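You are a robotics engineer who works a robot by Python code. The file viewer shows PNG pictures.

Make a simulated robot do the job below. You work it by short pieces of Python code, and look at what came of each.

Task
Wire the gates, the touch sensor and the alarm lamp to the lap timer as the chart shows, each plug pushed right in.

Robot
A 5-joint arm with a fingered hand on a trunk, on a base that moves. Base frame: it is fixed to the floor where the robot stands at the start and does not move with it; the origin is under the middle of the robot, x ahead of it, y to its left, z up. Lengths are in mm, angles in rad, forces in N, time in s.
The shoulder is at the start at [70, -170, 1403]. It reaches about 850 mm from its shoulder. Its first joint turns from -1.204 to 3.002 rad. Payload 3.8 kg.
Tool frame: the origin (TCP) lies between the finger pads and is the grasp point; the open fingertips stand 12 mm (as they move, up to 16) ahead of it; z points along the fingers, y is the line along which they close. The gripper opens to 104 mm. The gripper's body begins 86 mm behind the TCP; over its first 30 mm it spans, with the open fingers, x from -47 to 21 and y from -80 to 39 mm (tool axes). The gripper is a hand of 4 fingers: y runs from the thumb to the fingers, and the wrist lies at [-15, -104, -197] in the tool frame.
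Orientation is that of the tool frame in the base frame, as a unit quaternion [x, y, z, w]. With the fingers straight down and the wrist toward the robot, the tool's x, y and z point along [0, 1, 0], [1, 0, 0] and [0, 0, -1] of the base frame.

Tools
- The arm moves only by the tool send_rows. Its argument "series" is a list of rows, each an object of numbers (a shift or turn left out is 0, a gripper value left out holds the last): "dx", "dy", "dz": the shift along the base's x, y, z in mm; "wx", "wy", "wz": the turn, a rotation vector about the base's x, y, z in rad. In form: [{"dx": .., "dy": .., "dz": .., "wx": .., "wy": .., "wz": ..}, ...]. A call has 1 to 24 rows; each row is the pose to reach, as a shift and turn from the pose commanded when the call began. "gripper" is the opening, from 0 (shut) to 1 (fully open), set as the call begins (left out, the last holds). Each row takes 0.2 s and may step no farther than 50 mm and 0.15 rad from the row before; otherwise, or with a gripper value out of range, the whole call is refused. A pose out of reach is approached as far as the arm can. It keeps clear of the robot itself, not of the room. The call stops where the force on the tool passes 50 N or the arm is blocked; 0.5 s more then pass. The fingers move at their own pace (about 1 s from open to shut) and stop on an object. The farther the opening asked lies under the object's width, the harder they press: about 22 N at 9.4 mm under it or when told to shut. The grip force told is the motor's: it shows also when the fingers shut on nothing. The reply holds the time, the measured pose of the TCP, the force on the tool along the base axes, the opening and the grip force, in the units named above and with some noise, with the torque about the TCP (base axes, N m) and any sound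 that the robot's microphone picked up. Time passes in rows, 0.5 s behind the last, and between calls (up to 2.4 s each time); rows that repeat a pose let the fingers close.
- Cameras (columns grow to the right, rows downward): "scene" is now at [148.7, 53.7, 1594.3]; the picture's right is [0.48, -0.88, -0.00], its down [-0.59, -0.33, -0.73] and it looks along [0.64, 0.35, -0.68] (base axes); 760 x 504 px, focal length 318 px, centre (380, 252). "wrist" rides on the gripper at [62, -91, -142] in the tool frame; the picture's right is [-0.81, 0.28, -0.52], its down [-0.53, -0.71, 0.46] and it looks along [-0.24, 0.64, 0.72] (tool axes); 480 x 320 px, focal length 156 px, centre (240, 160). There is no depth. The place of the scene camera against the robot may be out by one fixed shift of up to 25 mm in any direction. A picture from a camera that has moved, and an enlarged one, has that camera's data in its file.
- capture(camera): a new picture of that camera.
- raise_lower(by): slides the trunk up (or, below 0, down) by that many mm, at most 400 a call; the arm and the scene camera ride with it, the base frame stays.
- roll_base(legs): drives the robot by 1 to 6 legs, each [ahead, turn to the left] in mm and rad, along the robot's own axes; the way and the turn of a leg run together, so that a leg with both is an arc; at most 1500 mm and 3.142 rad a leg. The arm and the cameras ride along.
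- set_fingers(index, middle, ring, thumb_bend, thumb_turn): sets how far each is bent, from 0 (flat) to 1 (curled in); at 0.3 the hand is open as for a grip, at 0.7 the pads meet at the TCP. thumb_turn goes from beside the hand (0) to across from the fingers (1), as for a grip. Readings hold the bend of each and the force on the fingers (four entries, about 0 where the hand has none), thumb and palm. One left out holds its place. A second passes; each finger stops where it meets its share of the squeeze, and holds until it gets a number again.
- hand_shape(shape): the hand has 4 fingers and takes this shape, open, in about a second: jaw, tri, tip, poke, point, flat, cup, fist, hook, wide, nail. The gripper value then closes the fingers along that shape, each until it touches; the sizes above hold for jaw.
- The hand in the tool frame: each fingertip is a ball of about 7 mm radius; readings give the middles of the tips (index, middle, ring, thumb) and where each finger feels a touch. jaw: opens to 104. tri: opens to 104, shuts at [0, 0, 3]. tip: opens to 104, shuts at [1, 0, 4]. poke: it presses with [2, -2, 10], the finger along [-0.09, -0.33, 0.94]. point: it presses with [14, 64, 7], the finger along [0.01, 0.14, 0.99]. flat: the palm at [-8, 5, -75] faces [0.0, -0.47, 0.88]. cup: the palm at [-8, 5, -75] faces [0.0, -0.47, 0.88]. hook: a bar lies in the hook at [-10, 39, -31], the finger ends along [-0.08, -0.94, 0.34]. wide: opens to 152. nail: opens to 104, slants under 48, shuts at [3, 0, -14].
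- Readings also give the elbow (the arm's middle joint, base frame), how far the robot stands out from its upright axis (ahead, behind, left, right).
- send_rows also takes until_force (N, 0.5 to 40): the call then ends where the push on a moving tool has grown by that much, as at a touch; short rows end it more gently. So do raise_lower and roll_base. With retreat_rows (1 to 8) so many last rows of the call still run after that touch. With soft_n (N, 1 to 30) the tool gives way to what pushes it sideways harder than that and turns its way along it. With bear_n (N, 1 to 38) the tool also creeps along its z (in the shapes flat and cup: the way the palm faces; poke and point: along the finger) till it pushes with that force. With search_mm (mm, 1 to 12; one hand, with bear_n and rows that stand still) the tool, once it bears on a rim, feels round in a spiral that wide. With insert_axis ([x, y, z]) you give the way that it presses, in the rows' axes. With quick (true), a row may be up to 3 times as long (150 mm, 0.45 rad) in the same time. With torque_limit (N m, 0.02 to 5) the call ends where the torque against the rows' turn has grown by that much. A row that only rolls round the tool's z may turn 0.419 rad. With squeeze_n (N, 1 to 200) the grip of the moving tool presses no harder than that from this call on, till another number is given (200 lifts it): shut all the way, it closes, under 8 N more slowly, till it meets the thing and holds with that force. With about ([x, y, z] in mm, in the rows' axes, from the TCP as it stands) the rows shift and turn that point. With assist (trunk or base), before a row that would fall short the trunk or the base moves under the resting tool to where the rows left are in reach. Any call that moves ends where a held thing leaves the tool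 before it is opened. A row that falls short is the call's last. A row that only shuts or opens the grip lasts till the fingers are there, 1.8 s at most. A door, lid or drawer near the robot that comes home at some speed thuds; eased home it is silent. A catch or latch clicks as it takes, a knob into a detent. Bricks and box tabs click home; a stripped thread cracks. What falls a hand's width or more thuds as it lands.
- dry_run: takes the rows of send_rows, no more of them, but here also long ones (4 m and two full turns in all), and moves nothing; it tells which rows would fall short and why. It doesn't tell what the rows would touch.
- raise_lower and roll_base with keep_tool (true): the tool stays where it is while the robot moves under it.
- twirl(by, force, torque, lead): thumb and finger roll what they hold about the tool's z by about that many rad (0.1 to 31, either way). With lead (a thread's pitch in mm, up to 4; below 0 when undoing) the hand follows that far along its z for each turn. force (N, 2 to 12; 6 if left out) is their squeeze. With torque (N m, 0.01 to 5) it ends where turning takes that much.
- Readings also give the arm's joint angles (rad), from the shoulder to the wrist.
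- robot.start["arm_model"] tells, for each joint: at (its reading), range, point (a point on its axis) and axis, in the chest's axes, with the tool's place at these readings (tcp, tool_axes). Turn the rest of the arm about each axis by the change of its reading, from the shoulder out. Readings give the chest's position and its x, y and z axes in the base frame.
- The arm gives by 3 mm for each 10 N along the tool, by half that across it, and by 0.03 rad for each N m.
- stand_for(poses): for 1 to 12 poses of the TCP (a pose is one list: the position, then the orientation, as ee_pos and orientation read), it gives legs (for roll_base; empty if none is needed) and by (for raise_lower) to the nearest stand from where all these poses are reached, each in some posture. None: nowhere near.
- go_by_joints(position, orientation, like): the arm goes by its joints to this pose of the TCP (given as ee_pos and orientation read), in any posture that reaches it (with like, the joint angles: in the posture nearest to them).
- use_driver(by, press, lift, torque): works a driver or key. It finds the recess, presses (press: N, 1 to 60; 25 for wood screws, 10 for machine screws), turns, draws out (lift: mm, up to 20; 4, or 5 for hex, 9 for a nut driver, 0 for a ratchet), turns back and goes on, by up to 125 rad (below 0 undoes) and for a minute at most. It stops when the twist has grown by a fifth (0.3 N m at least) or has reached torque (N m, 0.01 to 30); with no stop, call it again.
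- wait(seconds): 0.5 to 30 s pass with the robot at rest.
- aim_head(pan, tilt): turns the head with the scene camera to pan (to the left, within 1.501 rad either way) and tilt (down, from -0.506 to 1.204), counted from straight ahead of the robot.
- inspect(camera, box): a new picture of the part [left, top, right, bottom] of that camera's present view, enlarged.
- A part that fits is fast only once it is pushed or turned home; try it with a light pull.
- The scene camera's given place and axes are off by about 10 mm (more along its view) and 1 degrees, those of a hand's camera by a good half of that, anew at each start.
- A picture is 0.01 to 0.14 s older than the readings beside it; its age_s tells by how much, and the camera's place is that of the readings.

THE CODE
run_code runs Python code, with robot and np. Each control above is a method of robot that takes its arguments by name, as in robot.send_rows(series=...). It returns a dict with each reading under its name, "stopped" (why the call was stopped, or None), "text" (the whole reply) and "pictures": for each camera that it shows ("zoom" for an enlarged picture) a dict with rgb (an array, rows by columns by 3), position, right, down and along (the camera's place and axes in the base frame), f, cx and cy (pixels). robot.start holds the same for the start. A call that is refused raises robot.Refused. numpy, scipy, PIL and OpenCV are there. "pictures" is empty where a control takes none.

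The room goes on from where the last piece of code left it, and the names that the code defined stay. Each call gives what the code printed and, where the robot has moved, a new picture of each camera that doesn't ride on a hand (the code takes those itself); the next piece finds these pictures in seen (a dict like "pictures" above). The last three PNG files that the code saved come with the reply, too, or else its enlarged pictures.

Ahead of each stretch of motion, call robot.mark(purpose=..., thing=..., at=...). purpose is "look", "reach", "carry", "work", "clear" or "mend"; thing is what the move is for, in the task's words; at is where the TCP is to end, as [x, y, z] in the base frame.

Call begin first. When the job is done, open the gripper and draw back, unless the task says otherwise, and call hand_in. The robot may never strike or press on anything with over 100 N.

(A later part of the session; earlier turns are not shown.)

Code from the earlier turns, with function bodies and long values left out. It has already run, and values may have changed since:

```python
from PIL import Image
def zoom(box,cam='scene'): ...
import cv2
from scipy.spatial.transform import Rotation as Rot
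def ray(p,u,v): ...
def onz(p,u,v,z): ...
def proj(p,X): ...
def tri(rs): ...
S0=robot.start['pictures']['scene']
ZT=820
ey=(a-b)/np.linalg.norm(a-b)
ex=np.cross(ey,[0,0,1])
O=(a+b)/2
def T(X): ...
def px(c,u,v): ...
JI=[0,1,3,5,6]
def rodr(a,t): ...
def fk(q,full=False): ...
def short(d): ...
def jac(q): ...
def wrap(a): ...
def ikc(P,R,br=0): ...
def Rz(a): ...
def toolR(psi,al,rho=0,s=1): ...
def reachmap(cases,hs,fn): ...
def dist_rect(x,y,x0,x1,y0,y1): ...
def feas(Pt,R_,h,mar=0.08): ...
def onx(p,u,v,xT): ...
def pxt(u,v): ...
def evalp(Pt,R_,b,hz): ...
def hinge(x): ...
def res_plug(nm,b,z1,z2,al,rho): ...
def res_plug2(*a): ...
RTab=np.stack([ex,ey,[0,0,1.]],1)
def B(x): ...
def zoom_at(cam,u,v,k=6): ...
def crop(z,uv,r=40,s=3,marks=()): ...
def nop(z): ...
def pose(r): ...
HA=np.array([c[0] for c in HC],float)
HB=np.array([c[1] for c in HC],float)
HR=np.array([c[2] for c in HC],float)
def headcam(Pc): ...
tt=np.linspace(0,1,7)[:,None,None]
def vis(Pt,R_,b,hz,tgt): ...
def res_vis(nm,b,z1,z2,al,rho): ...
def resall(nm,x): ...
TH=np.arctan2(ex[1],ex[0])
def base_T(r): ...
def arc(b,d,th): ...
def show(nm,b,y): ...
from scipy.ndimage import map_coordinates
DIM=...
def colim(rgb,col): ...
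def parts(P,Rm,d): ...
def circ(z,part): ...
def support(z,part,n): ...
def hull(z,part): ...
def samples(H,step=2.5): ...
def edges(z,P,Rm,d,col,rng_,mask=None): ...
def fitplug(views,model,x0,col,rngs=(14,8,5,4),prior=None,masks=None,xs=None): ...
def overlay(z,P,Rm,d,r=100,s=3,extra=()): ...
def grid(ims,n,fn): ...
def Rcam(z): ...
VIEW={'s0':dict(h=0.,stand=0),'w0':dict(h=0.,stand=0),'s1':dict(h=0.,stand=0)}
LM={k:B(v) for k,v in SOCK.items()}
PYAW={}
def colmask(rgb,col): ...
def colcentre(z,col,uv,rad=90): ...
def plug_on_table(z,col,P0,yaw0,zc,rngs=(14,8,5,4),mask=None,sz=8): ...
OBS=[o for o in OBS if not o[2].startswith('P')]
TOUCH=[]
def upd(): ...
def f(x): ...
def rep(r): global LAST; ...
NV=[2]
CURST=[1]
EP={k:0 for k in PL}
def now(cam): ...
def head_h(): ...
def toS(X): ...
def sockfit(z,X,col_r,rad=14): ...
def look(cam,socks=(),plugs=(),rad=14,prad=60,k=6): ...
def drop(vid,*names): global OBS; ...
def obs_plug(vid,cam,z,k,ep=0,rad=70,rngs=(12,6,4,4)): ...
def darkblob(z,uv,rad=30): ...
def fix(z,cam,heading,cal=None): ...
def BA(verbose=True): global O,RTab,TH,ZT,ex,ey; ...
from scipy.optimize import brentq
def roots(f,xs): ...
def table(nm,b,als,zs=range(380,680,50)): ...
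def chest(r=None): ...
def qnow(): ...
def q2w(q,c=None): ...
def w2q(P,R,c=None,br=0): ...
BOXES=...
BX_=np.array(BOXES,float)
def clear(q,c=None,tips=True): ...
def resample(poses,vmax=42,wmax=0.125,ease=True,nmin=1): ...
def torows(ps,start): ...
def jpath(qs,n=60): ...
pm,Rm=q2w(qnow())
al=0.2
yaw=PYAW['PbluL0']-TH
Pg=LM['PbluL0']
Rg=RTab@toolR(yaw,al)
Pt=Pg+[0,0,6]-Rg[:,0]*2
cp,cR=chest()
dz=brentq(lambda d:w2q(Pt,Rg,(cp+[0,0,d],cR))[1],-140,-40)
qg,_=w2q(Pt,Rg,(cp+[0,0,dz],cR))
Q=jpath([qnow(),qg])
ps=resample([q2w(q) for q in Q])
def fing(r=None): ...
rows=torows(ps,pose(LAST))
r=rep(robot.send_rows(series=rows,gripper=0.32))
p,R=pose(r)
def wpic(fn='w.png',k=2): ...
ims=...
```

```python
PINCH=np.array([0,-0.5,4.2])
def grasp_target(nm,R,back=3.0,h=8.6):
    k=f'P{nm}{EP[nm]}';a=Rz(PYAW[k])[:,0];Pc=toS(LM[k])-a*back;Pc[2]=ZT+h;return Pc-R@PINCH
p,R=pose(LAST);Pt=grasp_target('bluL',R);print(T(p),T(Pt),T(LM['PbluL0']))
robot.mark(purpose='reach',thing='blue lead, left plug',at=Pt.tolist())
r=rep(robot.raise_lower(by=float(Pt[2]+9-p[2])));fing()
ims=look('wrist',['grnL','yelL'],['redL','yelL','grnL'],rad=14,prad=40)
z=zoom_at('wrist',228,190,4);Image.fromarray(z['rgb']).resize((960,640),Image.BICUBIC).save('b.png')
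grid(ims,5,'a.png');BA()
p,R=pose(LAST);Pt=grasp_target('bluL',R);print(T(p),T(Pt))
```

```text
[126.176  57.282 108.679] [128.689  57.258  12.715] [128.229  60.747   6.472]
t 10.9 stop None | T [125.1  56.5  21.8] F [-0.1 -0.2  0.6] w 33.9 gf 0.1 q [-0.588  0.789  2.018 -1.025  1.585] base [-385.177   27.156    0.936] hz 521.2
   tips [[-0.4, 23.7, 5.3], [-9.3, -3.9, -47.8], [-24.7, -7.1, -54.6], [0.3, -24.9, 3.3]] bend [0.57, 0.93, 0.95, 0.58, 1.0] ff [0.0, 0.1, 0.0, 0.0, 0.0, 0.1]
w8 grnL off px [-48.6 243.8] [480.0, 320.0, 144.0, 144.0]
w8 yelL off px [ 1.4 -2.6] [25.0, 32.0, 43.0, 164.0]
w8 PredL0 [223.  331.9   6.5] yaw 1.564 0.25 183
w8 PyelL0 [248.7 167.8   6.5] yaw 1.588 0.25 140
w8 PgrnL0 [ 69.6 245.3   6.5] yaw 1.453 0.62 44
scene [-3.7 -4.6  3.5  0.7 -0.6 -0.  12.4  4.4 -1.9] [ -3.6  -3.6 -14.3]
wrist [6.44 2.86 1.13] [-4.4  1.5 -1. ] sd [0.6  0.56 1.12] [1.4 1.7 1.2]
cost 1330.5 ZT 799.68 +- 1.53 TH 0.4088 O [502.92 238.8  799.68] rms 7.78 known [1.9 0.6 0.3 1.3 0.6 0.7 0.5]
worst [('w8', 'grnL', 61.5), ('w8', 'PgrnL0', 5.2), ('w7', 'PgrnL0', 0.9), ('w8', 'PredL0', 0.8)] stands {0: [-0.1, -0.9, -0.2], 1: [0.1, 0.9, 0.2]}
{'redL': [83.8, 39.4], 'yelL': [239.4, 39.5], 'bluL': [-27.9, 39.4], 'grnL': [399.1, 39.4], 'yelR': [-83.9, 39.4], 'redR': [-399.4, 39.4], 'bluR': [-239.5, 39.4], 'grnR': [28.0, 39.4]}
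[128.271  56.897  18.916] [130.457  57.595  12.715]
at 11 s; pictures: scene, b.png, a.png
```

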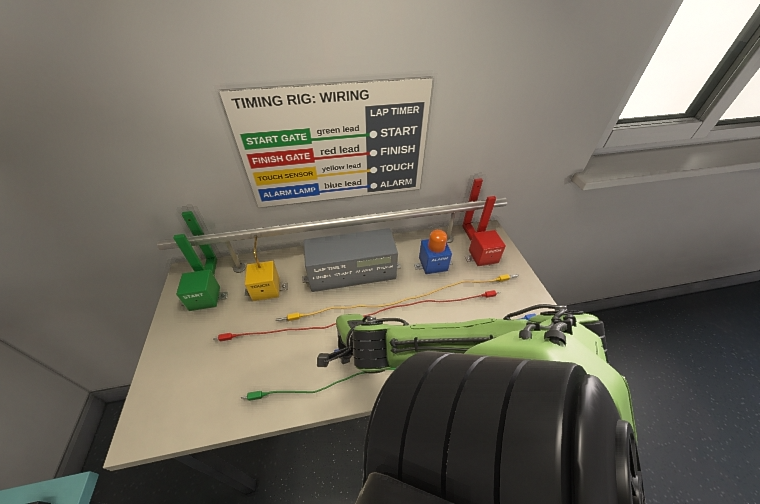

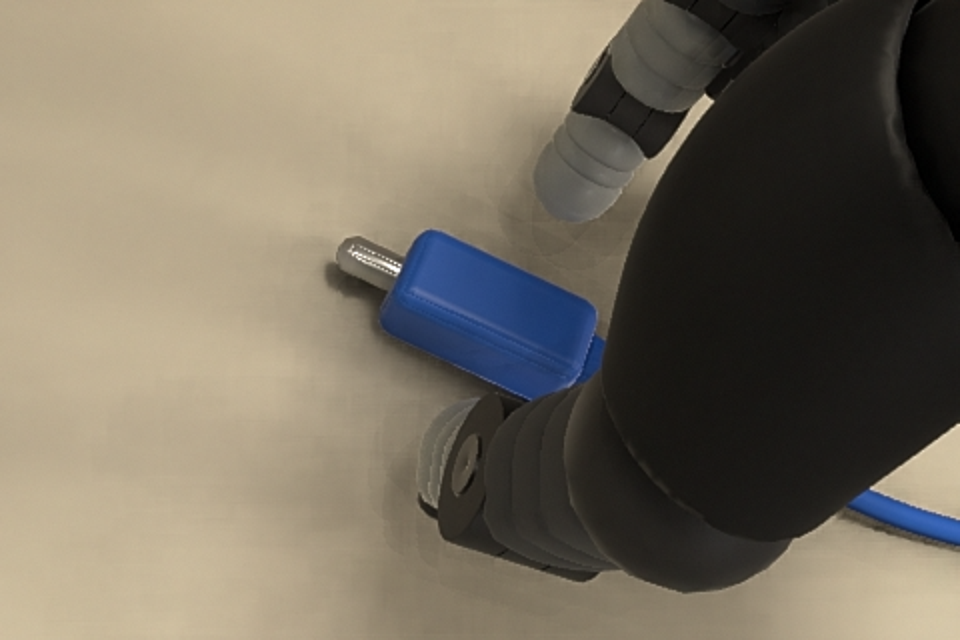

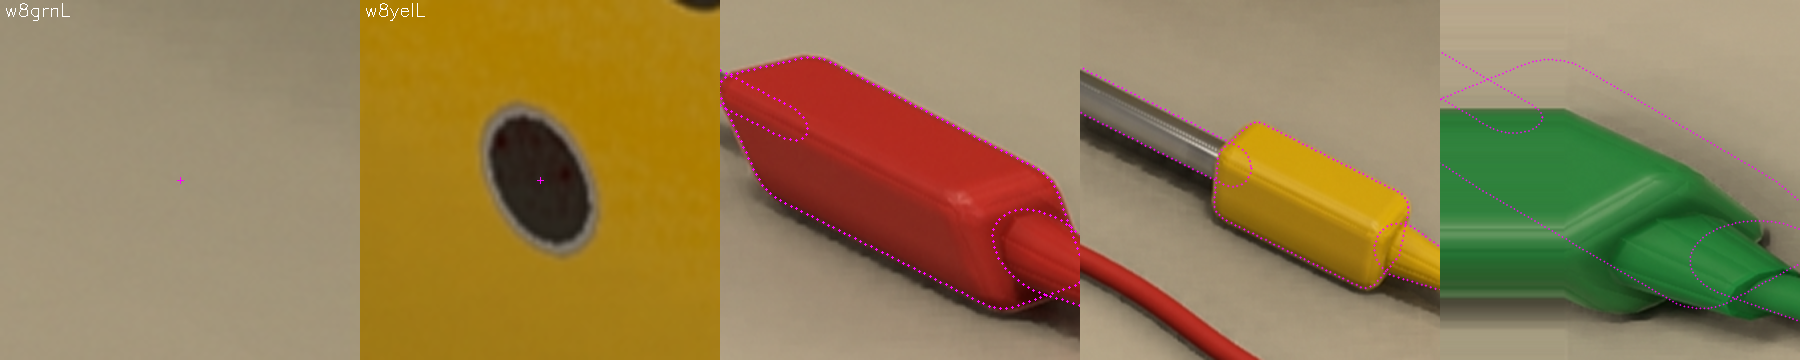

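```python
drop('w8','grnL','PgrnL0');PYAW['PgrnL0']=TH+1.545
def look(cam,socks=(),plugs=(),rad=14,prad=40,k=6):
    vid=f'{cam[0]}{NV[0]}';NV[0]+=1;h=head_h();VIEW[vid]=dict(h=h,stand=CURST[0]);full,_=now(cam);ff=fix(full,cam,h);ims=[];Hh,Ww=full['rgb'].shape[:2]
    def inside(X,m): u=proj(ff,X);return (X-ff['position'])@ff['along']>0 and m<u[0]<Ww-m and m<u[1]<Hh-m
    for n in socks:
        X=toS(LM[n])
        if not inside(X,8): print(vid,n,'outside');continue
        z=zoom_at(cam,*proj(ff,X),k);zf=fix(z,cam,h);u=proj(zf,X);c,info=darkblob(zf,u,rad)
        good=np.linalg.norm(c-u)<rad and max(info[:2])<70 and info[3]-info[2]>20
        if good: OBS.append((vid,cam,n,nop(z),c))
        print(vid,n,'off px',(c-u).round(1),np.round(info).tolist(),'' if good else 'REJECTED');im=crop(z,c if good else u,45,4,marks=[c]);cv2.putText(im,vid+n,(4,16),0,.6,(255,255,255),1);ims.append(im)
    for n in plugs:
        nm=f'P{n}{EP[n]}'
        if not inside(LM[nm],25): print(vid,n,'outside');continue
        z=zoom_at(cam,*proj(ff,toS(LM[nm])),k)
        try: im,yaw=obs_plug(vid,cam,z,n,EP[n],prad);ims.append(im)
        except Exception as e: print(n,'failed',e)
    return ims
BA(False)
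ims=look('wrist',[],['bluL'])+look('scene',['grnL','yelL','redL','grnR','bluL','yelR','bluR','redR'],['redL','yelL','grnL'])
grid(ims,6,'a.png');BA()
p,R=pose(LAST);Pt=grasp_target('bluL',R);print(T(p),T(Pt))
```

```text
w9 PbluL0 [128.1  60.9   6.5] yaw 1.563 0.18 142
s10 grnL off px [ 0.2 -0.1] [12.0, 5.0, 38.0, 87.0] 
s10 yelL off px [0.  0.1] [18.0, 10.0, 41.0, 155.0] 
s10 redL off px [0.1 0.1] [9.0, 5.0, 45.0, 88.0] 
s10 grnR off px [0.5 0. ] [9.0, 6.0, 47.0, 90.0] 
s10 bluL off px [0.4 0.2] [14.0, 9.0, 47.0, 89.0] 
s10 yelR off px [0.3 0.1] [15.0, 10.0, 47.0, 89.0] 
s10 bluR off px [0.5 0.2] [13.0, 9.0, 49.0, 115.0] 
s10 redR off px [0.5 0.2] [8.0, 6.0, 49.0, 140.0] 
s10 PredL0 [222.5 330.5   6.6] yaw 1.561 0.24 96
s10 PyelL0 [248.4 167.9   6.5] yaw 1.584 0.28 87
s10 PgrnL0 [ 66.8 251.3   6.5] yaw 1.54 0.24 106
scene [-3.9 -3.9  3.8  0.7 -0.4 -0.  12.2  4.8 -0.7] [ -3.   -2.4 -13.3]
wrist [5.68 2.97 1.75] [-4.2  4.6 -1.9] sd [0.56 0.53 1.06] [1.4 1.5 1.1]
cost 19.6 ZT 798.33 +- 1.41 TH 0.4071 O [504.47 239.87 798.33] rms 0.13 known [1.8 1.  0.7 1.  0.5 0.8 0.2]
worst [('w7', 'PgrnL0', 0.5), ('w9', 'PbluL0', 0.4), ('w3', 'PgrnL0', 0.4), ('w3', 'PbluL0', 0.3)] stands {0: [0.2, -0.7, -0.2], 1: [-0.2, 0.7, 0.2]}
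{'redL': [84.0, 39.6], 'yelL': [240.1, 39.6], 'bluL': [-28.0, 39.5], 'grnL': [400.3, 39.5], 'yelR': [-84.1, 39.5], 'redR': [-400.5, 39.5], 'bluR': [-240.3, 39.5], 'grnR': [28.0, 39.5]}
[126.326  56.745  20.266] [129.217  57.513  12.715]
at 11 s; pictures: none, as the robot has not moved
```

```python
def ebias(): return float(w2q(*pose(LAST))[1])
def onman(Ppiv,R,piv=np.zeros(3),axis=None,wfree=30.,c=None,e0=0.):
    """turn R about the pivot (tool point piv held at Ppiv) as little as possible, mostly about axis, till the arm can take it"""
    Wm=np.eye(3)+(0 if axis is None else wfree*np.outer(axis,axis));w=np.zeros(3)
    def ef(w): Rn=Rot.from_rotvec(w).as_matrix()@R;return w2q(Ppiv-Rn@piv,Rn,c)[1]-e0
    for _ in range(12):
        e=ef(w);g=np.array([(ef(w+1e-4*d)-e)/1e-4 for d in np.eye(3)]);st=Wm@g;d=-st*e/(g@st);n=np.linalg.norm(d);w=w+d*min(1,0.15/max(n,1e-12))
        if abs(e)<1e-5: break
    Rn=Rot.from_rotvec(w).as_matrix()@R;return Ppiv-Rn@piv,Rn,w
p,R=pose(LAST);print(ebias(),LAST['orientation'])
Rg=RTab@toolR(PYAW['PbluL0']-TH,0.2);Pt=grasp_target('bluL',Rg)
ps=[onman(Pt+Rg@PINCH+[0,0,h],Rg,PINCH,e0=ebias()) for h in (3.5,1,-1,-2.5)];print([a[2] for a in ps])
rows=torows([a[:2] for a in ps],pose(LAST));print(rows)
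r=rep(robot.send_rows(series=rows,until_force=2.5));fing();print(r['text'].split('\n')[:3])
p,R=pose(r);tipsw=p+np.array(r['fingertips'])@R.T;print('tips T',[T(t).round(1) for t in tipsw[[0,3]]], tipsw[[0,3],2]-7)
```

```text
0.0025380488251217485 [0.545, 0.832, 0.053, -0.084]
[array([ 0., -0., -0.]), array([-0.001,  0.001,  0.   ]), array([-0.001,  0.002,  0.001]), array([-0.002,  0.003,  0.001])]
[{'dx': 2.34657, 'dy': 1.85217, 'dz': -4.04913, 'wx': 0.00243, 'wy': -0.00301, 'wz': 0.01534}, {'dx': 2.35309, 'dy': 1.85583, 'dz': -6.54991, 'wx': 0.00162, 'wy': -0.00146, 'wz': 0.01568}, {'dx': 2.3583, 'dy': 1.85866, 'dz': -8.55056, 'wx': 0.00099, 'wy': -0.00023, 'wz': 0.01596}, {'dx': 2.36222, 'dy': 1.86073, 'dz': -10.05105, 'wx': 0.00054, 'wy': 0.0007, 'wz': 0.01618}]
t 12.3 stop stopped in row 4: the force on the tool changed by as much as was asked; the commanded pose now lies on the row's line, as far along as the tool got | T [128.3  59.1  14.4] F [-0.1  1.   1.7] w 34.5 gf 0.0 q [-0.574  0.766  1.99  -0.998  1.55 ] base [-383.828   26.802    0.937] hz 519.7
    ['touch: [-, -, -, [-6.3, -26.5, 10.5]]', "joints allow a turn about the tool's z of: [0.524, -0.349]", "stopped in row 4: the force on the tool changed by as much as was asked; the commanded pose now lies on the row's line, as far along as the tool got"]
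   tips [[-0.4, 23.7, 5.3], [-9.3, -3.9, -47.8], [-24.7, -7.1, -54.6], [-0.6, -23.4, 3.1]] bend [0.57, 0.93, 0.95, 0.57, 1.0] ff [0.1, 0.1, 0.1, 0.1, 1.5, 0.0]
['t: 12.3', 'ee_pos: [598.9, 344.9, 812.7]', 'orientation: [0.539, 0.836, 0.051, -0.086]']
tips T [array([151.9,  60.2,   8.9]), array([104.9,  58.6,  11.4])] [800.25  802.717]
at 12 s; pictures: scene
```

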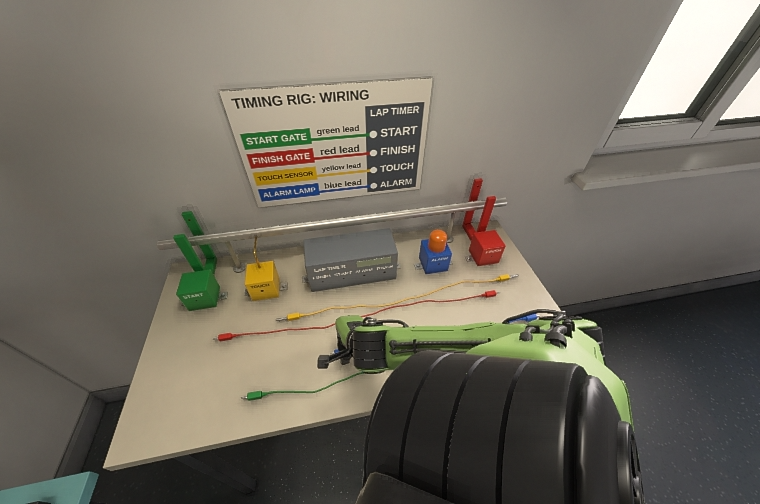

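```python
TOUCH.append(800.5);BA()
r=rep(robot.send_rows(series=[{'dz':0.3}],gripper=0.0));fing()
z=zoom_at('wrist',232,188,5);Image.fromarray(z['rgb']).resize((960,640),Image.BICUBIC).save('b.png')
```

```text
scene [-3.8 -3.8  3.7  0.8 -0.4  0.  12.1  5.1  0. ] [ -3.   -2.2 -13.1]
wrist [6.05 2.44 0.43] [-4.1  4.2 -1.6] sd [0.5  0.39 0.55] [1.4 1.5 1.1]
cost 20.6 ZT 800.25 +- 0.48 TH 0.4069 O [503.49 239.56 800.25] rms 0.13 known [2.1 1.1 0.8 1.1 1.1 0.3 0.4]
worst [('w7', 'PgrnL0', 0.5), ('w9', 'PbluL0', 0.4), ('w3', 'PgrnL0', 0.4), ('w3', 'PbluL0', 0.3)] stands {0: [0.2, -0.8, -0.2], 1: [-0.2, 0.8, 0.2]}
{'redL': [83.9, 39.4], 'yelL': [239.8, 39.5], 'bluL': [-27.9, 39.4], 'grnL': [399.7, 39.4], 'yelR': [-84.0, 39.4], 'redR': [-399.9, 39.4], 'bluR': [-239.9, 39.4], 'grnR': [28.0, 39.4]}
t 14.4 stop None | T [129.7  58.2  11.5] F [0.5 1.4 1.1] w 9.4 gf 9.9 q [-0.574  0.768  1.988 -0.997  1.552] base [-382.552   26.702    0.937] hz 517.7
    ['touch: [[1.3, 6.6, 3.9], -, -, [0.0, -8.7, 4.0]]', "joints allow a turn about the tool's z of: [0.524, -0.524]"]
   tips [[1.8, 11.6, 3.6], [-9.2, -2.8, -52.4], [-24.9, -6.4, -61.0], [0.0, -11.8, 2.2]] bend [0.67, 0.97, 0.99, 0.66, 1.0] ff [10.5, 0.1, 0.1, 0.0, 11.7, 0.0]
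at 15 s; pictures: scene, b.png
```

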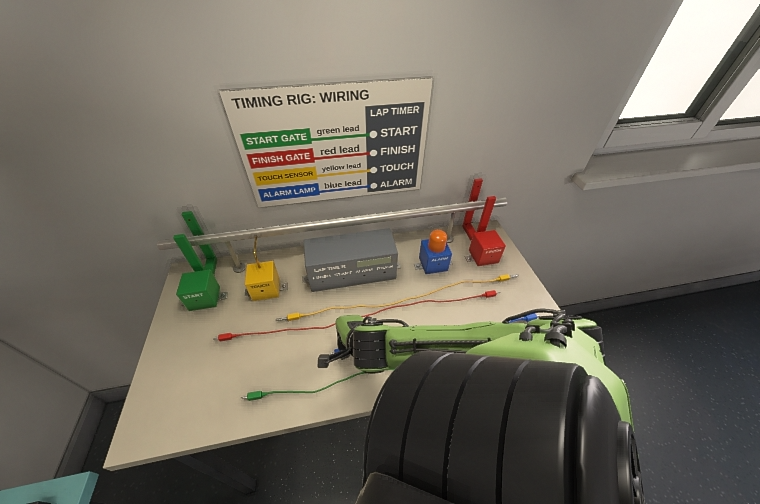

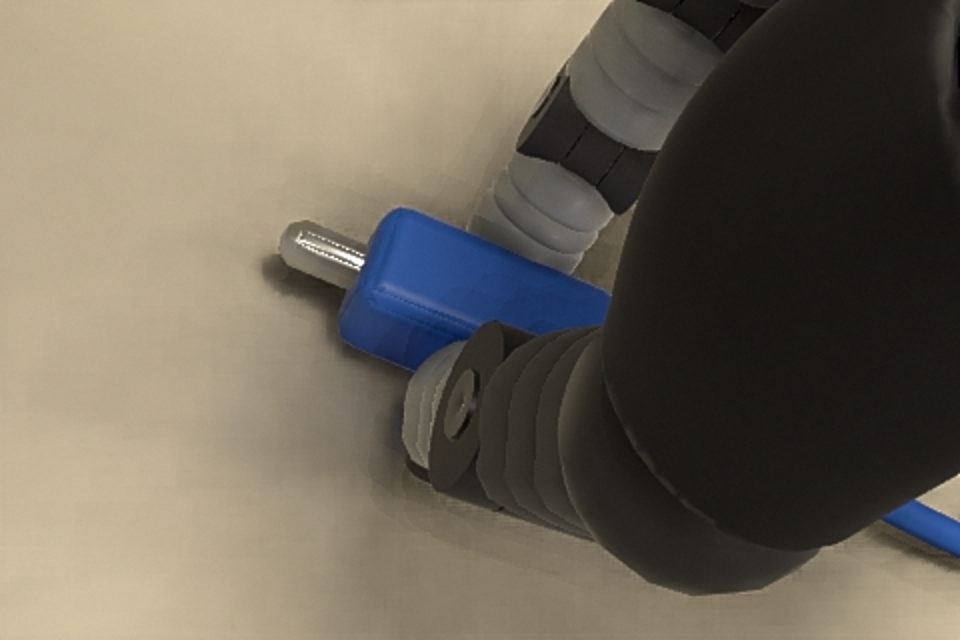

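```python
def grab_views(Pw,cams=('wrist','scene'),k=5):
    vs=[]
    for cam in cams:
        full,r=now(cam);ff=fix(full,cam,head_h());z=zoom_at(cam,*proj(ff,Pw),k if cam=='wrist' else 6);vs.append(fix(z,cam,head_h()))
    return vs
def darkmask(z):
    g=cv2.GaussianBlur(z['rgb'].astype(np.float32),(0,0),1).max(2);dk=cv2.dilate((g<45).astype(np.uint8),np.ones((13,13),np.uint8))
    def m(p):
        i=np.clip(p[:,1].astype(int),0,g.shape[0]-1);j=np.clip(p[:,0].astype(int),0,g.shape[1]-1);return dk[i,j]==0
    return m
HELD={}
def tool_now():
    p,R=pose(LAST);z,_=now('wrist')
    if 'Rwc' in HELD: R=Rcam(z)@HELD['Rwc'].T
    return p,R
def inhand(cams=('wrist',),rngs=(14,8,5,4),sy=0.5,syaw=0.03,fn='a.png',spitch=0.1):
    """plug pose in the tool frame: HELD['P'] front face centre, HELD['R'] plug axes"""
    p,R=pose(LAST);col=HELD['col'];d=DIM[col];P0,R0_=HELD['P'].copy(),HELD['R'].copy();tp=np.array(LAST['fingertips'])[[0,3]];mid=tp.mean(0)
    vs=grab_views(p+R@(P0-R0_[:,0]*8),cams)
    def loc(x): Rl=R0_@Rot.from_rotvec(x[3:]).as_matrix();return P0-R0_[:,0]*16+R0_@x[:3]+Rl[:,0]*16,Rl
    def model(x,i): Pl,Rl=loc(x);return p+R@Pl,R@Rl,d
    def prior(x):
        Pl,Rl=loc(x);return np.array([(mid-Pl)@Rl[:,1]/sy,x[0]/3,x[2]/2,x[3]/0.1,x[4]/spitch,x[5]/syaw])*1.5
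    x,m,n=fitplug(vs,model,np.zeros(6),col,rngs,prior=prior,masks=[darkmask(z) for z in vs])
    HELD['P'],HELD['R']=loc(x);Pw,Rw,_=model(x,0);tip=Pw+Rw[:,0]*d['Lp']
    print('inhand dx',x[:3].round(2),x[3:].round(3),'fit',round(m,2),n,'| pinch in plug',((mid-HELD['P'])@HELD['R']).round(1),'tip T',T(tip).round(2),'axis T',(RTab.T@Rw[:,0]).round(3))
    ims=[cv2.resize(overlay(z,Pw,Rw,d,r=int(38*z['f']/((Pw-z['position'])@z['along'])),s=3,extra=[toS(LM[HELD['sock']])]),(760,760),interpolation=cv2.INTER_AREA) for z in vs];grid(ims,len(ims),fn);return vs
def take(nm):
    p,R=pose(LAST);k=f'P{nm}{EP[nm]}';Rp=Rz(PYAW[k]);Pf=toS(LM[k])+Rp[:,0]*DIM[nm[:3]]['L']/2
    HELD.update(col=nm[:3],sock=nm,P=R.T@(Pf-p),R=R.T@Rp)
take('bluL');inhand(('wrist',));print(HELD)
def cmdpos():
    est=[];p,R=pose(LAST);tp=np.array(LAST['fingertips'])@R.T
    for s in np.arange(0,1,0.2):
        d=robot.dry_run(series=[dict(dx=float(s),dy=float(s),dz=float(s))]);est.append((np.array(d['fingertips at the last pose, as now bent (base frame)'])-s-tp)[[0,3]].mean(0))
    return np.mean(est,0)
print('cmd - measured',RTab.T@(cmdpos()-pose(LAST)[0]))
```

```text
inhand dx [-1.01 -0.55  2.37] [0.111 0.023 0.03 ] fit 0.4 69 | pinch in plug [-14.9  -0.    0.1] tip T [128.3   83.93   8.27] axis T [-0.051  0.998 -0.021]
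{'col': 'blu', 'sock': 'bluL', 'P': array([15.374, -0.601,  6.253]), 'R': array([[ 0.975, -0.008,  0.221],
       [-0.032, -0.994,  0.105],
       [ 0.219, -0.11 , -0.969]])}
cmd - measured [0.143 0.068 0.063]
at 15 s; pictures: scene, a.png
```

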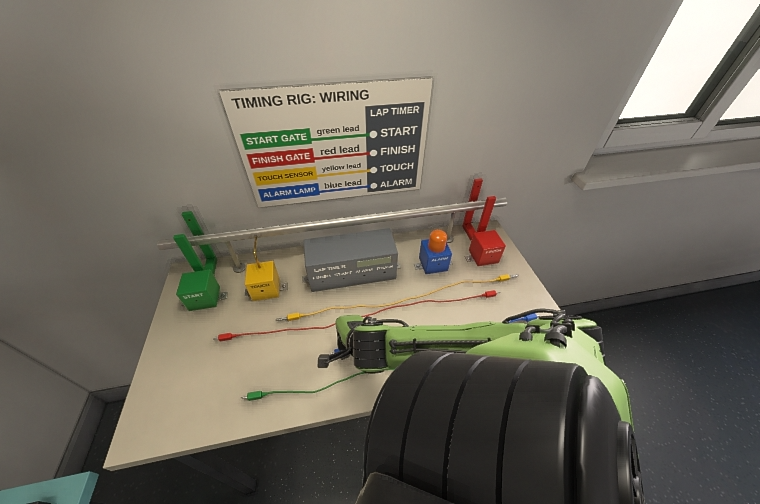

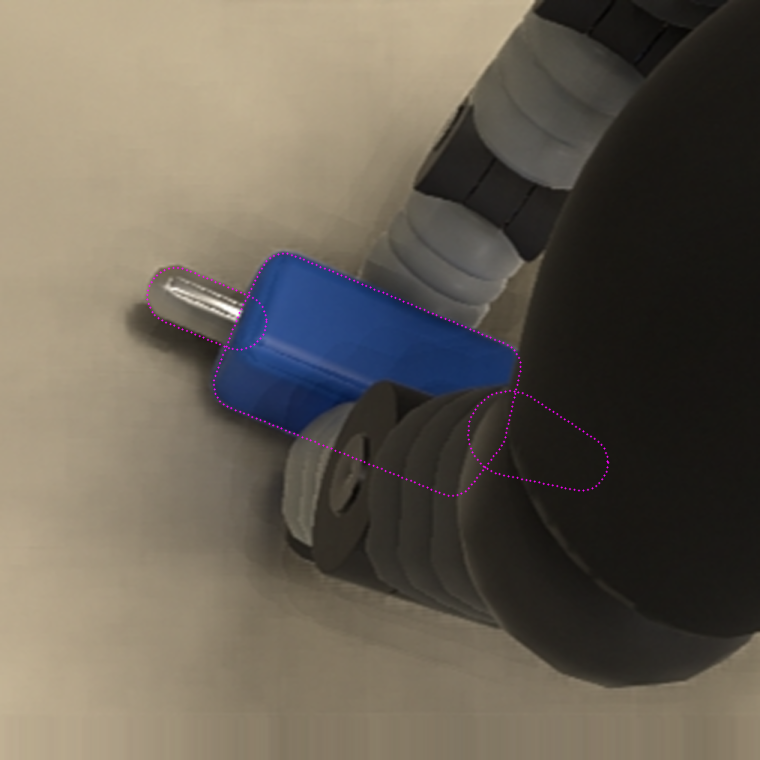

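```python
def tipT():
    d=DIM[HELD['col']];return HELD['P']+HELD['R'][:,0]*d['Lp']
def align(R,a_t,a_w):
    v=np.cross(R@a_t,a_w);s=np.linalg.norm(v);return R if s<1e-9 else rodr(v/s,np.arctan2(s,(R@a_t)@a_w))@R
def inspose(gap,Rn,off=(0,0),c=None,e0=0.,wfree=2000.):
    """tool pose with the pin tip 'gap' mm before the socket's mouth, pin along ex, rolled as the arm needs"""
    Rn=align(Rn,HELD['R'][:,0],ex);X=toS(LM[HELD['sock']])-ex*gap+ey*off[0]+np.array([0,0,off[1]])
    P,R,w=onman(X,Rn,tipT(),ex,wfree,c,e0);return P,R
def rollof(R): return float(np.arcsin(np.clip((R[:,1]@[0,0,1.]),-1,1)))
def plugclear(P,R):
    d=DIM[HELD['col']];X=np.array([T(P+R@(HELD['P']+HELD['R'][:,0]*s)) for s in (d['Lp'],0,-28)])
    dd=np.linalg.norm(np.maximum(0,np.maximum(BX_[:,0::2]-X[:,None],X[:,None]-BX_[:,1::2])),axis=-1)-np.array([0,6.5,6.5])[:,None];return round(float(dd.min()),1)
def qmeas(): return w2q(*pose(LAST))[0]
def plan(qs,held=False,vmax=42,wmax=0.125,n=80,verbose=True):
    Q=jpath([qmeas()]+list(qs),n);P_=[q2w(q) for q in Q];ps=resample(P_,vmax,wmax)
    if verbose:
        for q,(P,R) in list(zip(Q,P_))[::n//10]+[(Q[-1],P_[-1])]: print('  ',T(P).round(0),clear(q),plugclear(P,R) if held else '',q.round(2))
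    rows=torows(ps,pose(LAST));print(len(rows),'rows:',short(robot.dry_run(series=rows[:24])));return rows,ps
def qat(P,R,axis=None,wfree=3.):
    P,R,w=onman(P,R,axis=axis,wfree=wfree);return w2q(P,R)[0]
p,R=pose(LAST);Rn=RTab@toolR(0,0.2,0)
for g in (60,20,5,0,-9.5): P,R2=inspose(g,Rn);print(g,T(P).round(1),rollof(R2),w2q(P,R2))
Ps,Rs=inspose(20,Rn);P1,R1=inspose(70,Rn,(0,10))
rows,ps=plan([qat(p+[0,0,70],R),w2q(P1,R1)[0],w2q(Ps,Rs)[0]],True,vmax=35,wmax=0.11)
```

```text
60 [235.2 -26.8  42.1] 0.10846837635686235 (array([ 0.042,  0.659,  1.48 , -1.993,  2.413]), np.float64(1.8182955141554658e-11))
20 [275.2 -26.9  42.1] 0.08745793948343987 (array([ 0.144,  0.678,  1.314, -1.896,  2.352]), np.float64(8.579970067756904e-12))
5 [290.2 -26.9  42.1] 0.0755251172826419 (array([ 0.187,  0.684,  1.247, -1.854,  2.328]), np.float64(4.391043084694957e-12))
0 [295.2 -26.9  42.1] 0.07102546925528114 (array([ 0.201,  0.686,  1.223, -1.84 ,  2.32 ]), np.float64(3.2593372445433033e-12))
-9.5 [304.7 -27.   42.1] 0.06172179616334461 (array([ 0.23 ,  0.69 ,  1.177, -1.811,  2.305]), np.float64(1.5861756352819611e-12))
   [130.  58.  12.] (-1.2, 9, 11) 2.1 [-0.58  0.77  1.99 -0.99  1.56]
   [141.  52.  30.] (16.6, 9, 11) 20.2 [-0.6   0.84  2.03 -1.05  1.66]
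   [163.  42.  41.] (27.3, 9, 11) 31.2 [-0.57  0.88  2.02 -1.15  1.77]
   [192.  26.  48.] (34.2, 9, 11) 38.7 [-0.51  0.88  1.98 -1.27  1.89]
   [221.   7.  53.] (38.7, 9, 11) 43.9 [-0.42  0.86  1.91 -1.41  2.  ]
   [243. -12.  55.] (40.8, 9, 11) 45.9 [-0.31  0.83  1.81 -1.55  2.11]
   [256. -26.  55.] (40.1, 9, 11) 41.7 [-0.2   0.79  1.71 -1.69  2.2 ]
   [262. -32.  52.] (37.3, 9, 11) 34.5 [-0.09  0.75  1.59 -1.8   2.28]
   [263. -32.  48.] (33.8, 9, 11) 32.1 [ 0.02  0.71  1.48 -1.88  2.33]
   [267. -28.  45.] (30.4, 9, 11) 28.5 [ 0.1   0.68  1.38 -1.91  2.36]
   [275. -27.  42.] (28.1, 9, 11) 19.9 [ 0.14  0.68  1.31 -1.9   2.35]
17 rows: every row is in reach
at 15 s; pictures: scene
```

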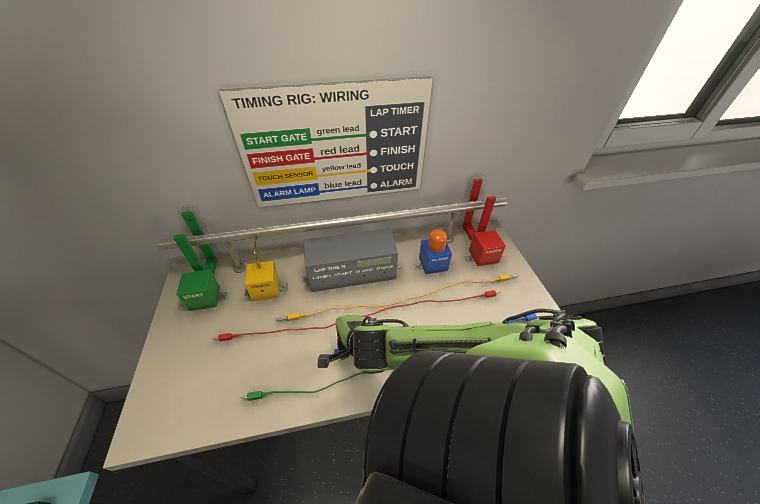

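```python
robot.mark(purpose='carry',thing='blue lead, left plug to the timer ALARM socket',at=Ps.tolist())
def go(rows,ps,**kw):
    r=None
    if len(rows)>24: raise ValueError('too many rows')
    r=rep(robot.send_rows(series=rows,**kw));p,R=pose(r);print('   err T',(RTab.T@(p-ps[-1][0])).round(2),(RTab.T@Rot.from_matrix(R@ps[-1][1].T).as_rotvec()).round(4));return r
r=go(rows,ps);fing()
inhand(('wrist','scene'));wpic()
```

```text
t 18.4 stop None | T [276.6 -27.5  43. ] F [0.  0.1 0.3] w 10.7 gf 9.8 q [ 0.148  0.679  1.312 -1.894  2.347] base [-382.46    26.663    0.937] hz 517.7
    ['touch: [[0.4, 7.1, 3.4], -, -, [1.0, -7.1, 3.0]]', "joints allow a turn about the tool's z of: [0.0, 0.0]"]
   err T [ 1.38 -0.56  0.77] [ 0.003 -0.001  0.004]
   tips [[0.7, 11.0, 3.7], [-7.7, -1.2, -58.8], [-24.8, -4.7, -64.8], [1.4, -13.1, 3.2]] bend [0.67, 1.0, 1.0, 0.66, 1.0] ff [9.5, 0.0, 0.1, 0.0, 9.4, 0.0]
inhand dx [ 2.64  0.93 -0.13] [-0.007 -0.078  0.047] fit 0.25 52 | pinch in plug [-17.2   0.   -0.3] tip T [305.03 -25.44  42.25] axis T [0.996 0.049 0.08 ]
at 18 s; pictures: scene, a.png, w.png
```

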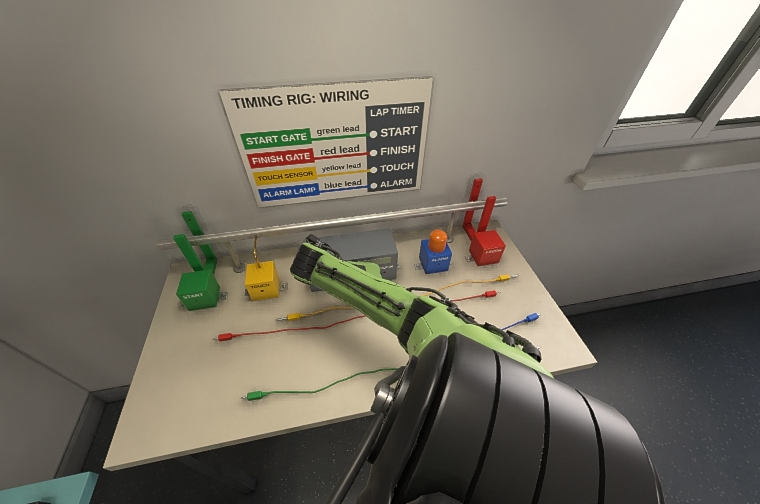

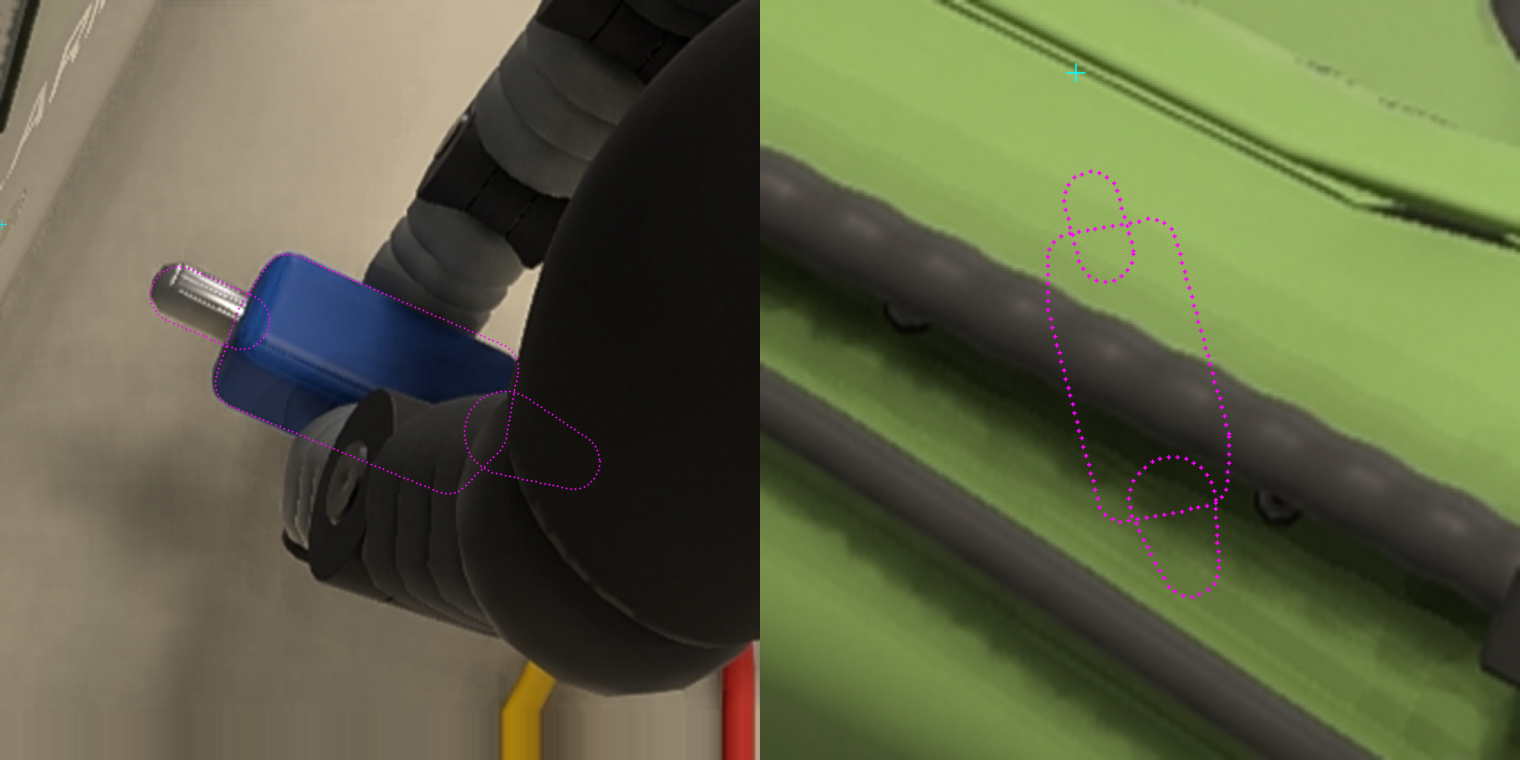

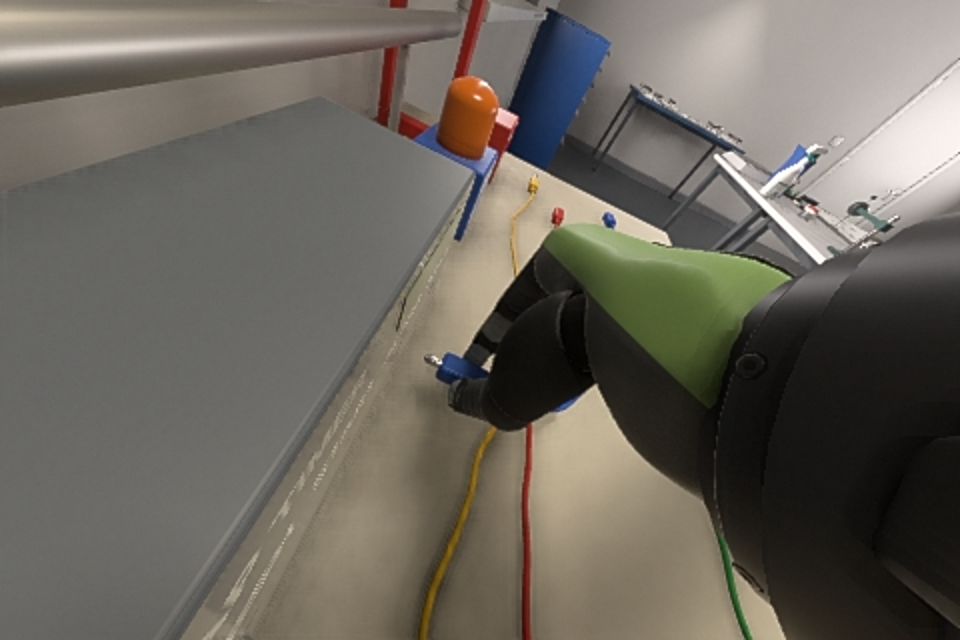

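```python
old=np.array(Image.open('b.png'))
z=zoom_at('wrist',232,188,5);new=np.array(Image.fromarray(z['rgb']).resize((960,640),Image.BICUBIC))
def gam(a,g=0.7): return (255*(a/255.)**g).astype(np.uint8)
A=gam(old[150:450,240:660]);Bn=gam(new[150:450,240:660]);M=np.dstack([A[...,0],Bn[...,0],Bn[...,0]])
grid([cv2.resize(a,None,fx=1.6,fy=1.6,interpolation=cv2.INTER_CUBIC) for a in (A,Bn,M)],3,'c.png')
Wn=fix(now('wrist')[0],'wrist',head_h());print('camera T',T(Wn['position']))
S0f=fix(S0,'scene',0);Sn=fix(now('scene')[0],'scene',head_h())
print('rail end L',tri([ray(S0f,259,220.5),ray(Sn,158,246)]),T(tri([ray(S0f,259,220.5),ray(Sn,158,246)])[0]));print('rail end R',T(tri([ray(S0f,546,241),ray(Sn,507,202)])[0]))
print('post top',T(tri([ray(S0f,273,215),ray(Sn,181,237)])[0]),'lamp',T(tri([ray(S0f,471,256),ray(Sn,438,236)])[0]),'whisker',T(tri([ray(S0f,322,240),ray(Sn,256,248)])[0]))
print('bench corner',[T(onz(Wn,357,77,zz)) for zz in (760,850,900)],T(onz(Wn,331,116,0)))
print(LAST['text'])
```

```text
camera T [303.11   74.714 186.915]
rail end L (array([688.465, 803.989, 970.537]), [np.float64(3.1898966677432234), np.float64(3.1898966677432075)]) [393.231 445.155 170.282]
rail end R [ 447.466 -482.844  126.175]
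post top [327.709 354.065 245.127] lamp [ 351.524 -235.012  121.667] whisker [515.339 280.786   3.589]
bench corner [array([ -849.507, -2396.518,   -40.254]), array([ -392.863, -1417.464,    49.746]), array([-139.172, -873.546,   99.746])] [-1273.993 -3022.527  -800.254]
t: 18.4
ee_pos: [768.4, 323.8, 843.3]
orientation: [0.974, 0.191, 0.118, 0.02]
wrist_force: [0.0, 0.1, 0.3]
wrist_torque: [0.03, -0.01, 0.0]
width: 10.7
grip_force: 9.8
shape: tip
bend: [0.67, 1.0, 1.0, 0.66, 1.0]
finger forces: [9.5, 0.0, 0.1, 0.0, 9.4, 0.0]
fingertips: [[0.7, 11.0, 3.7], [-7.7, -1.2, -58.8], [-24.8, -4.7, -64.8], [1.4, -13.1, 3.2]]
touch: [[0.4, 7.1, 3.4], -, -, [1.0, -7.1, 3.0]]
joint angles: [0.148, 0.679, 0.0, 1.312, 0.0, -1.894, 2.347]
elbow: [544.5, 158.7, 1057.1]
joints allow a turn about the tool's z of: [0.0, 0.0]
trunk travel left (down, up): [-771.0, 169.0]
robot x, y, heading: [140.9, 114.5, 1.342]
stands out: [479.0, 272.0, 309.0, 587.0]
chest position: [141.7, 112.7, 1318.0]
chest axes: [[0.225, 0.9744, 0.0], [-0.9744, 0.225, 0.0004], [0.0004, -0.0001, 1.0]]
head pan, tilt: [-1.148, 0.799]
at 18 s; pictures: none, as the robot has not moved
```

View /workdir/runs/start0/c.png

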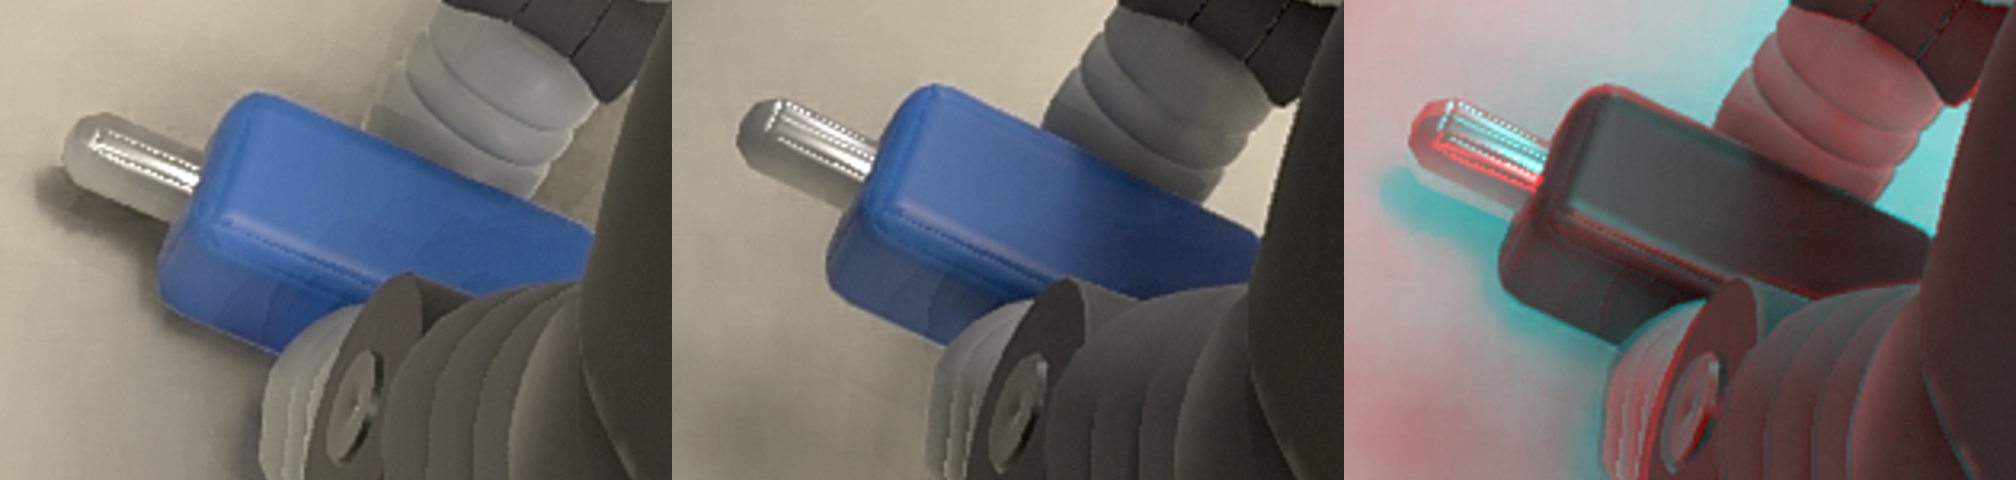

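```python
def railfit():
    ns=[];bs=[]
    for z,(a,b_) in [(S0f,((300,223.5),(500,238))),(Wn,((0,26),(190,14)))]:
        o,d1=ray(z,*a);_,d2=ray(z,*b_);n=np.cross(d1,d2);n=RTab.T@n/np.linalg.norm(n);ns.append(n[[0,2]]);bs.append(n@(T(o)))
    return np.linalg.solve(np.array(ns),np.array(bs))
print('rail x,z',railfit())
_edges0=edges
def edges(z,P,Rm,d,col,rng_,mask=None):
    out=_edges0(z,P,Rm,d,col,rng_,mask)
    if USEPIN[0] and rng_<=5:
        ps=parts(P,Rm,d);Hb=hull(z,ps[0]);p,n=samples(hull(z,ps[2]),2.0);keep=np.array([cv2.pointPolygonTest(Hb,(float(a[0]),float(a[1])),True)<-4 for a in p]);p,n=p[keep],n[keep]
        if len(p):
            uv,rr=circ(z,ps[2]);ax=(uv[1]-uv[0])/np.linalg.norm(uv[1]-uv[0]);k=(abs(n@ax)<0.1)|(n@ax>0.95);p,n=p[k],n[k]
            f=cv2.GaussianBlur(z['rgb'].astype(np.float32),(0,0),0.6);rg=min(rng_,0.45*rr[0]+1);s=np.arange(-rg-1,rg+1.01,0.25);q=p[:,None]+n[:,None]*s[None,:,None]-0.5
            pr=np.stack([map_coordinates(f[...,c],[q[...,1],q[...,0]],order=1,mode='nearest') for c in range(3)],-1);dv=np.linalg.norm(pr-pr[:,-4:].mean(1,keepdims=True),axis=-1)
            ms=[];nn=[]
            for i in range(len(p)):
                th=max(9,0.5*min(dv[i].max(),45));j=np.nonzero(dv[i]>th)[0]
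                if len(j) and j[-1]<len(s)-6: ms.append(p[i]+n[i]*(s[j[-1]]+.12));nn.append(n[i])
            if ms: out.append((2,np.array(ms),np.array(nn)))
    return out
USEPIN=[True]
take_R=np.array([[0.975,-0.008,0.221],[-0.032,-0.994,0.105],[0.219,-0.11,-0.969]]);HELD['R']=Rot.from_matrix(take_R).as_matrix();HELD['P']=np.array([16.4,-0.6,6.25])
inhand(('wrist',),syaw=0.012,spitch=0.03);print(HELD)
```

```text
rail x,z [447.088 124.618]
inhand dx [ 1.59  0.91 -0.79] [ 0.013 -0.054 -0.002] fit 0.24 85 | pinch in plug [-17.2  -0.    0.1] tip T [305.06 -26.71  41.18] axis T [ 0.998 -0.     0.055]
{'col': 'blu', 'sock': 'bluL', 'P': array([17.941, -1.51 ,  6.431]), 'R': array([[ 0.986, -0.004,  0.169],
       [-0.024, -0.993,  0.12 ],
       [ 0.167, -0.122, -0.978]])}
at 18 s; pictures: a.png
```

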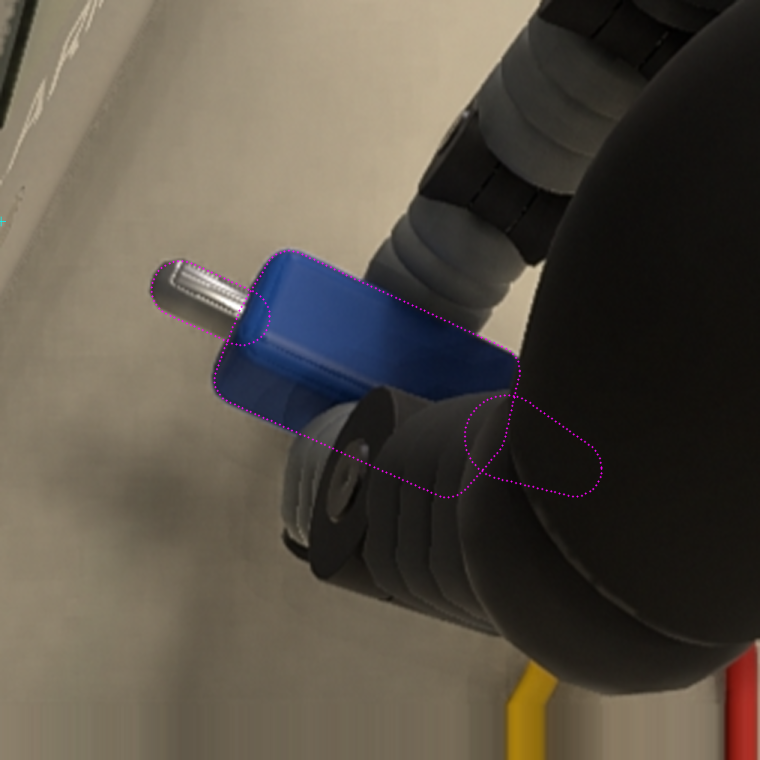

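```python
def tipnow():
    p,R=pose(LAST);t=T(p+R@tipT())-T(toS(LM[HELD['sock']]));a=RTab.T@R@HELD['R'][:,0];print('   tip rel socket',t.round(2),'axis',a[1:].round(3));return t
def approach(gaps,off=(0,0),**kw):
    p,R=pose(LAST);e0=ebias();ps=[];Rn=R
    for g in gaps: P,Rn=inspose(g,Rn,off,e0=e0);ps.append((P,Rn))
    rows=torows(ps,(p,R));r=go(rows,ps,**kw);fing();return tipnow()
robot.mark(purpose='work',thing='blue lead, left plug into the timer ALARM socket',at=inspose(-9.5,pose(LAST)[1])[0].tolist())
tipnow();approach([10,5,3],until_force=3)
inhand(('wrist',),rngs=(5,4,4),syaw=0.012,spitch=0.02);tipnow()
```

```text
tip rel socket [-16.06   0.35   1.76] axis [-0.     0.055]
t 19.5 stop None | T [290.1 -27.8  43.1] F [-0.2 -0.2  0. ] w 10.6 gf 9.9 q [ 0.22   0.681  1.206 -1.876  2.274] base [-382.881   26.191    0.937] hz 517.5
    ['touch: [[0.8, 7.0, 3.6], -, -, [-0.5, -6.6, 2.7]]', "joints allow a turn about the tool's z of: [0.0, 0.0]"]
   err T [0.25 0.   0.3 ] [-0.003 -0.001 -0.004]
   tips [[0.7, 11.0, 3.7], [-7.7, -1.2, -58.8], [-24.8, -4.7, -64.8], [0.0, -12.7, 3.5]] bend [0.67, 1.0, 1.0, 0.66, 1.0] ff [9.0, 0.0, 0.0, 0.0, 9.1, 0.0]
   tip rel socket [-2.74 -0.13  0.32] axis [-0.004  0.001]
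inhand dx [ 0.55  1.19 -0.13] [0.023 0.021 0.001] fit 0.16 68 | pinch in plug [-18.4  -1.4  -0. ] tip T [318.93 -25.95  39.11] axis T [ 1.    -0.002 -0.02 ]
   tip rel socket [-2.19  1.11 -0.31] axis [-0.002 -0.02 ]
at 20 s; pictures: scene, a.png
```

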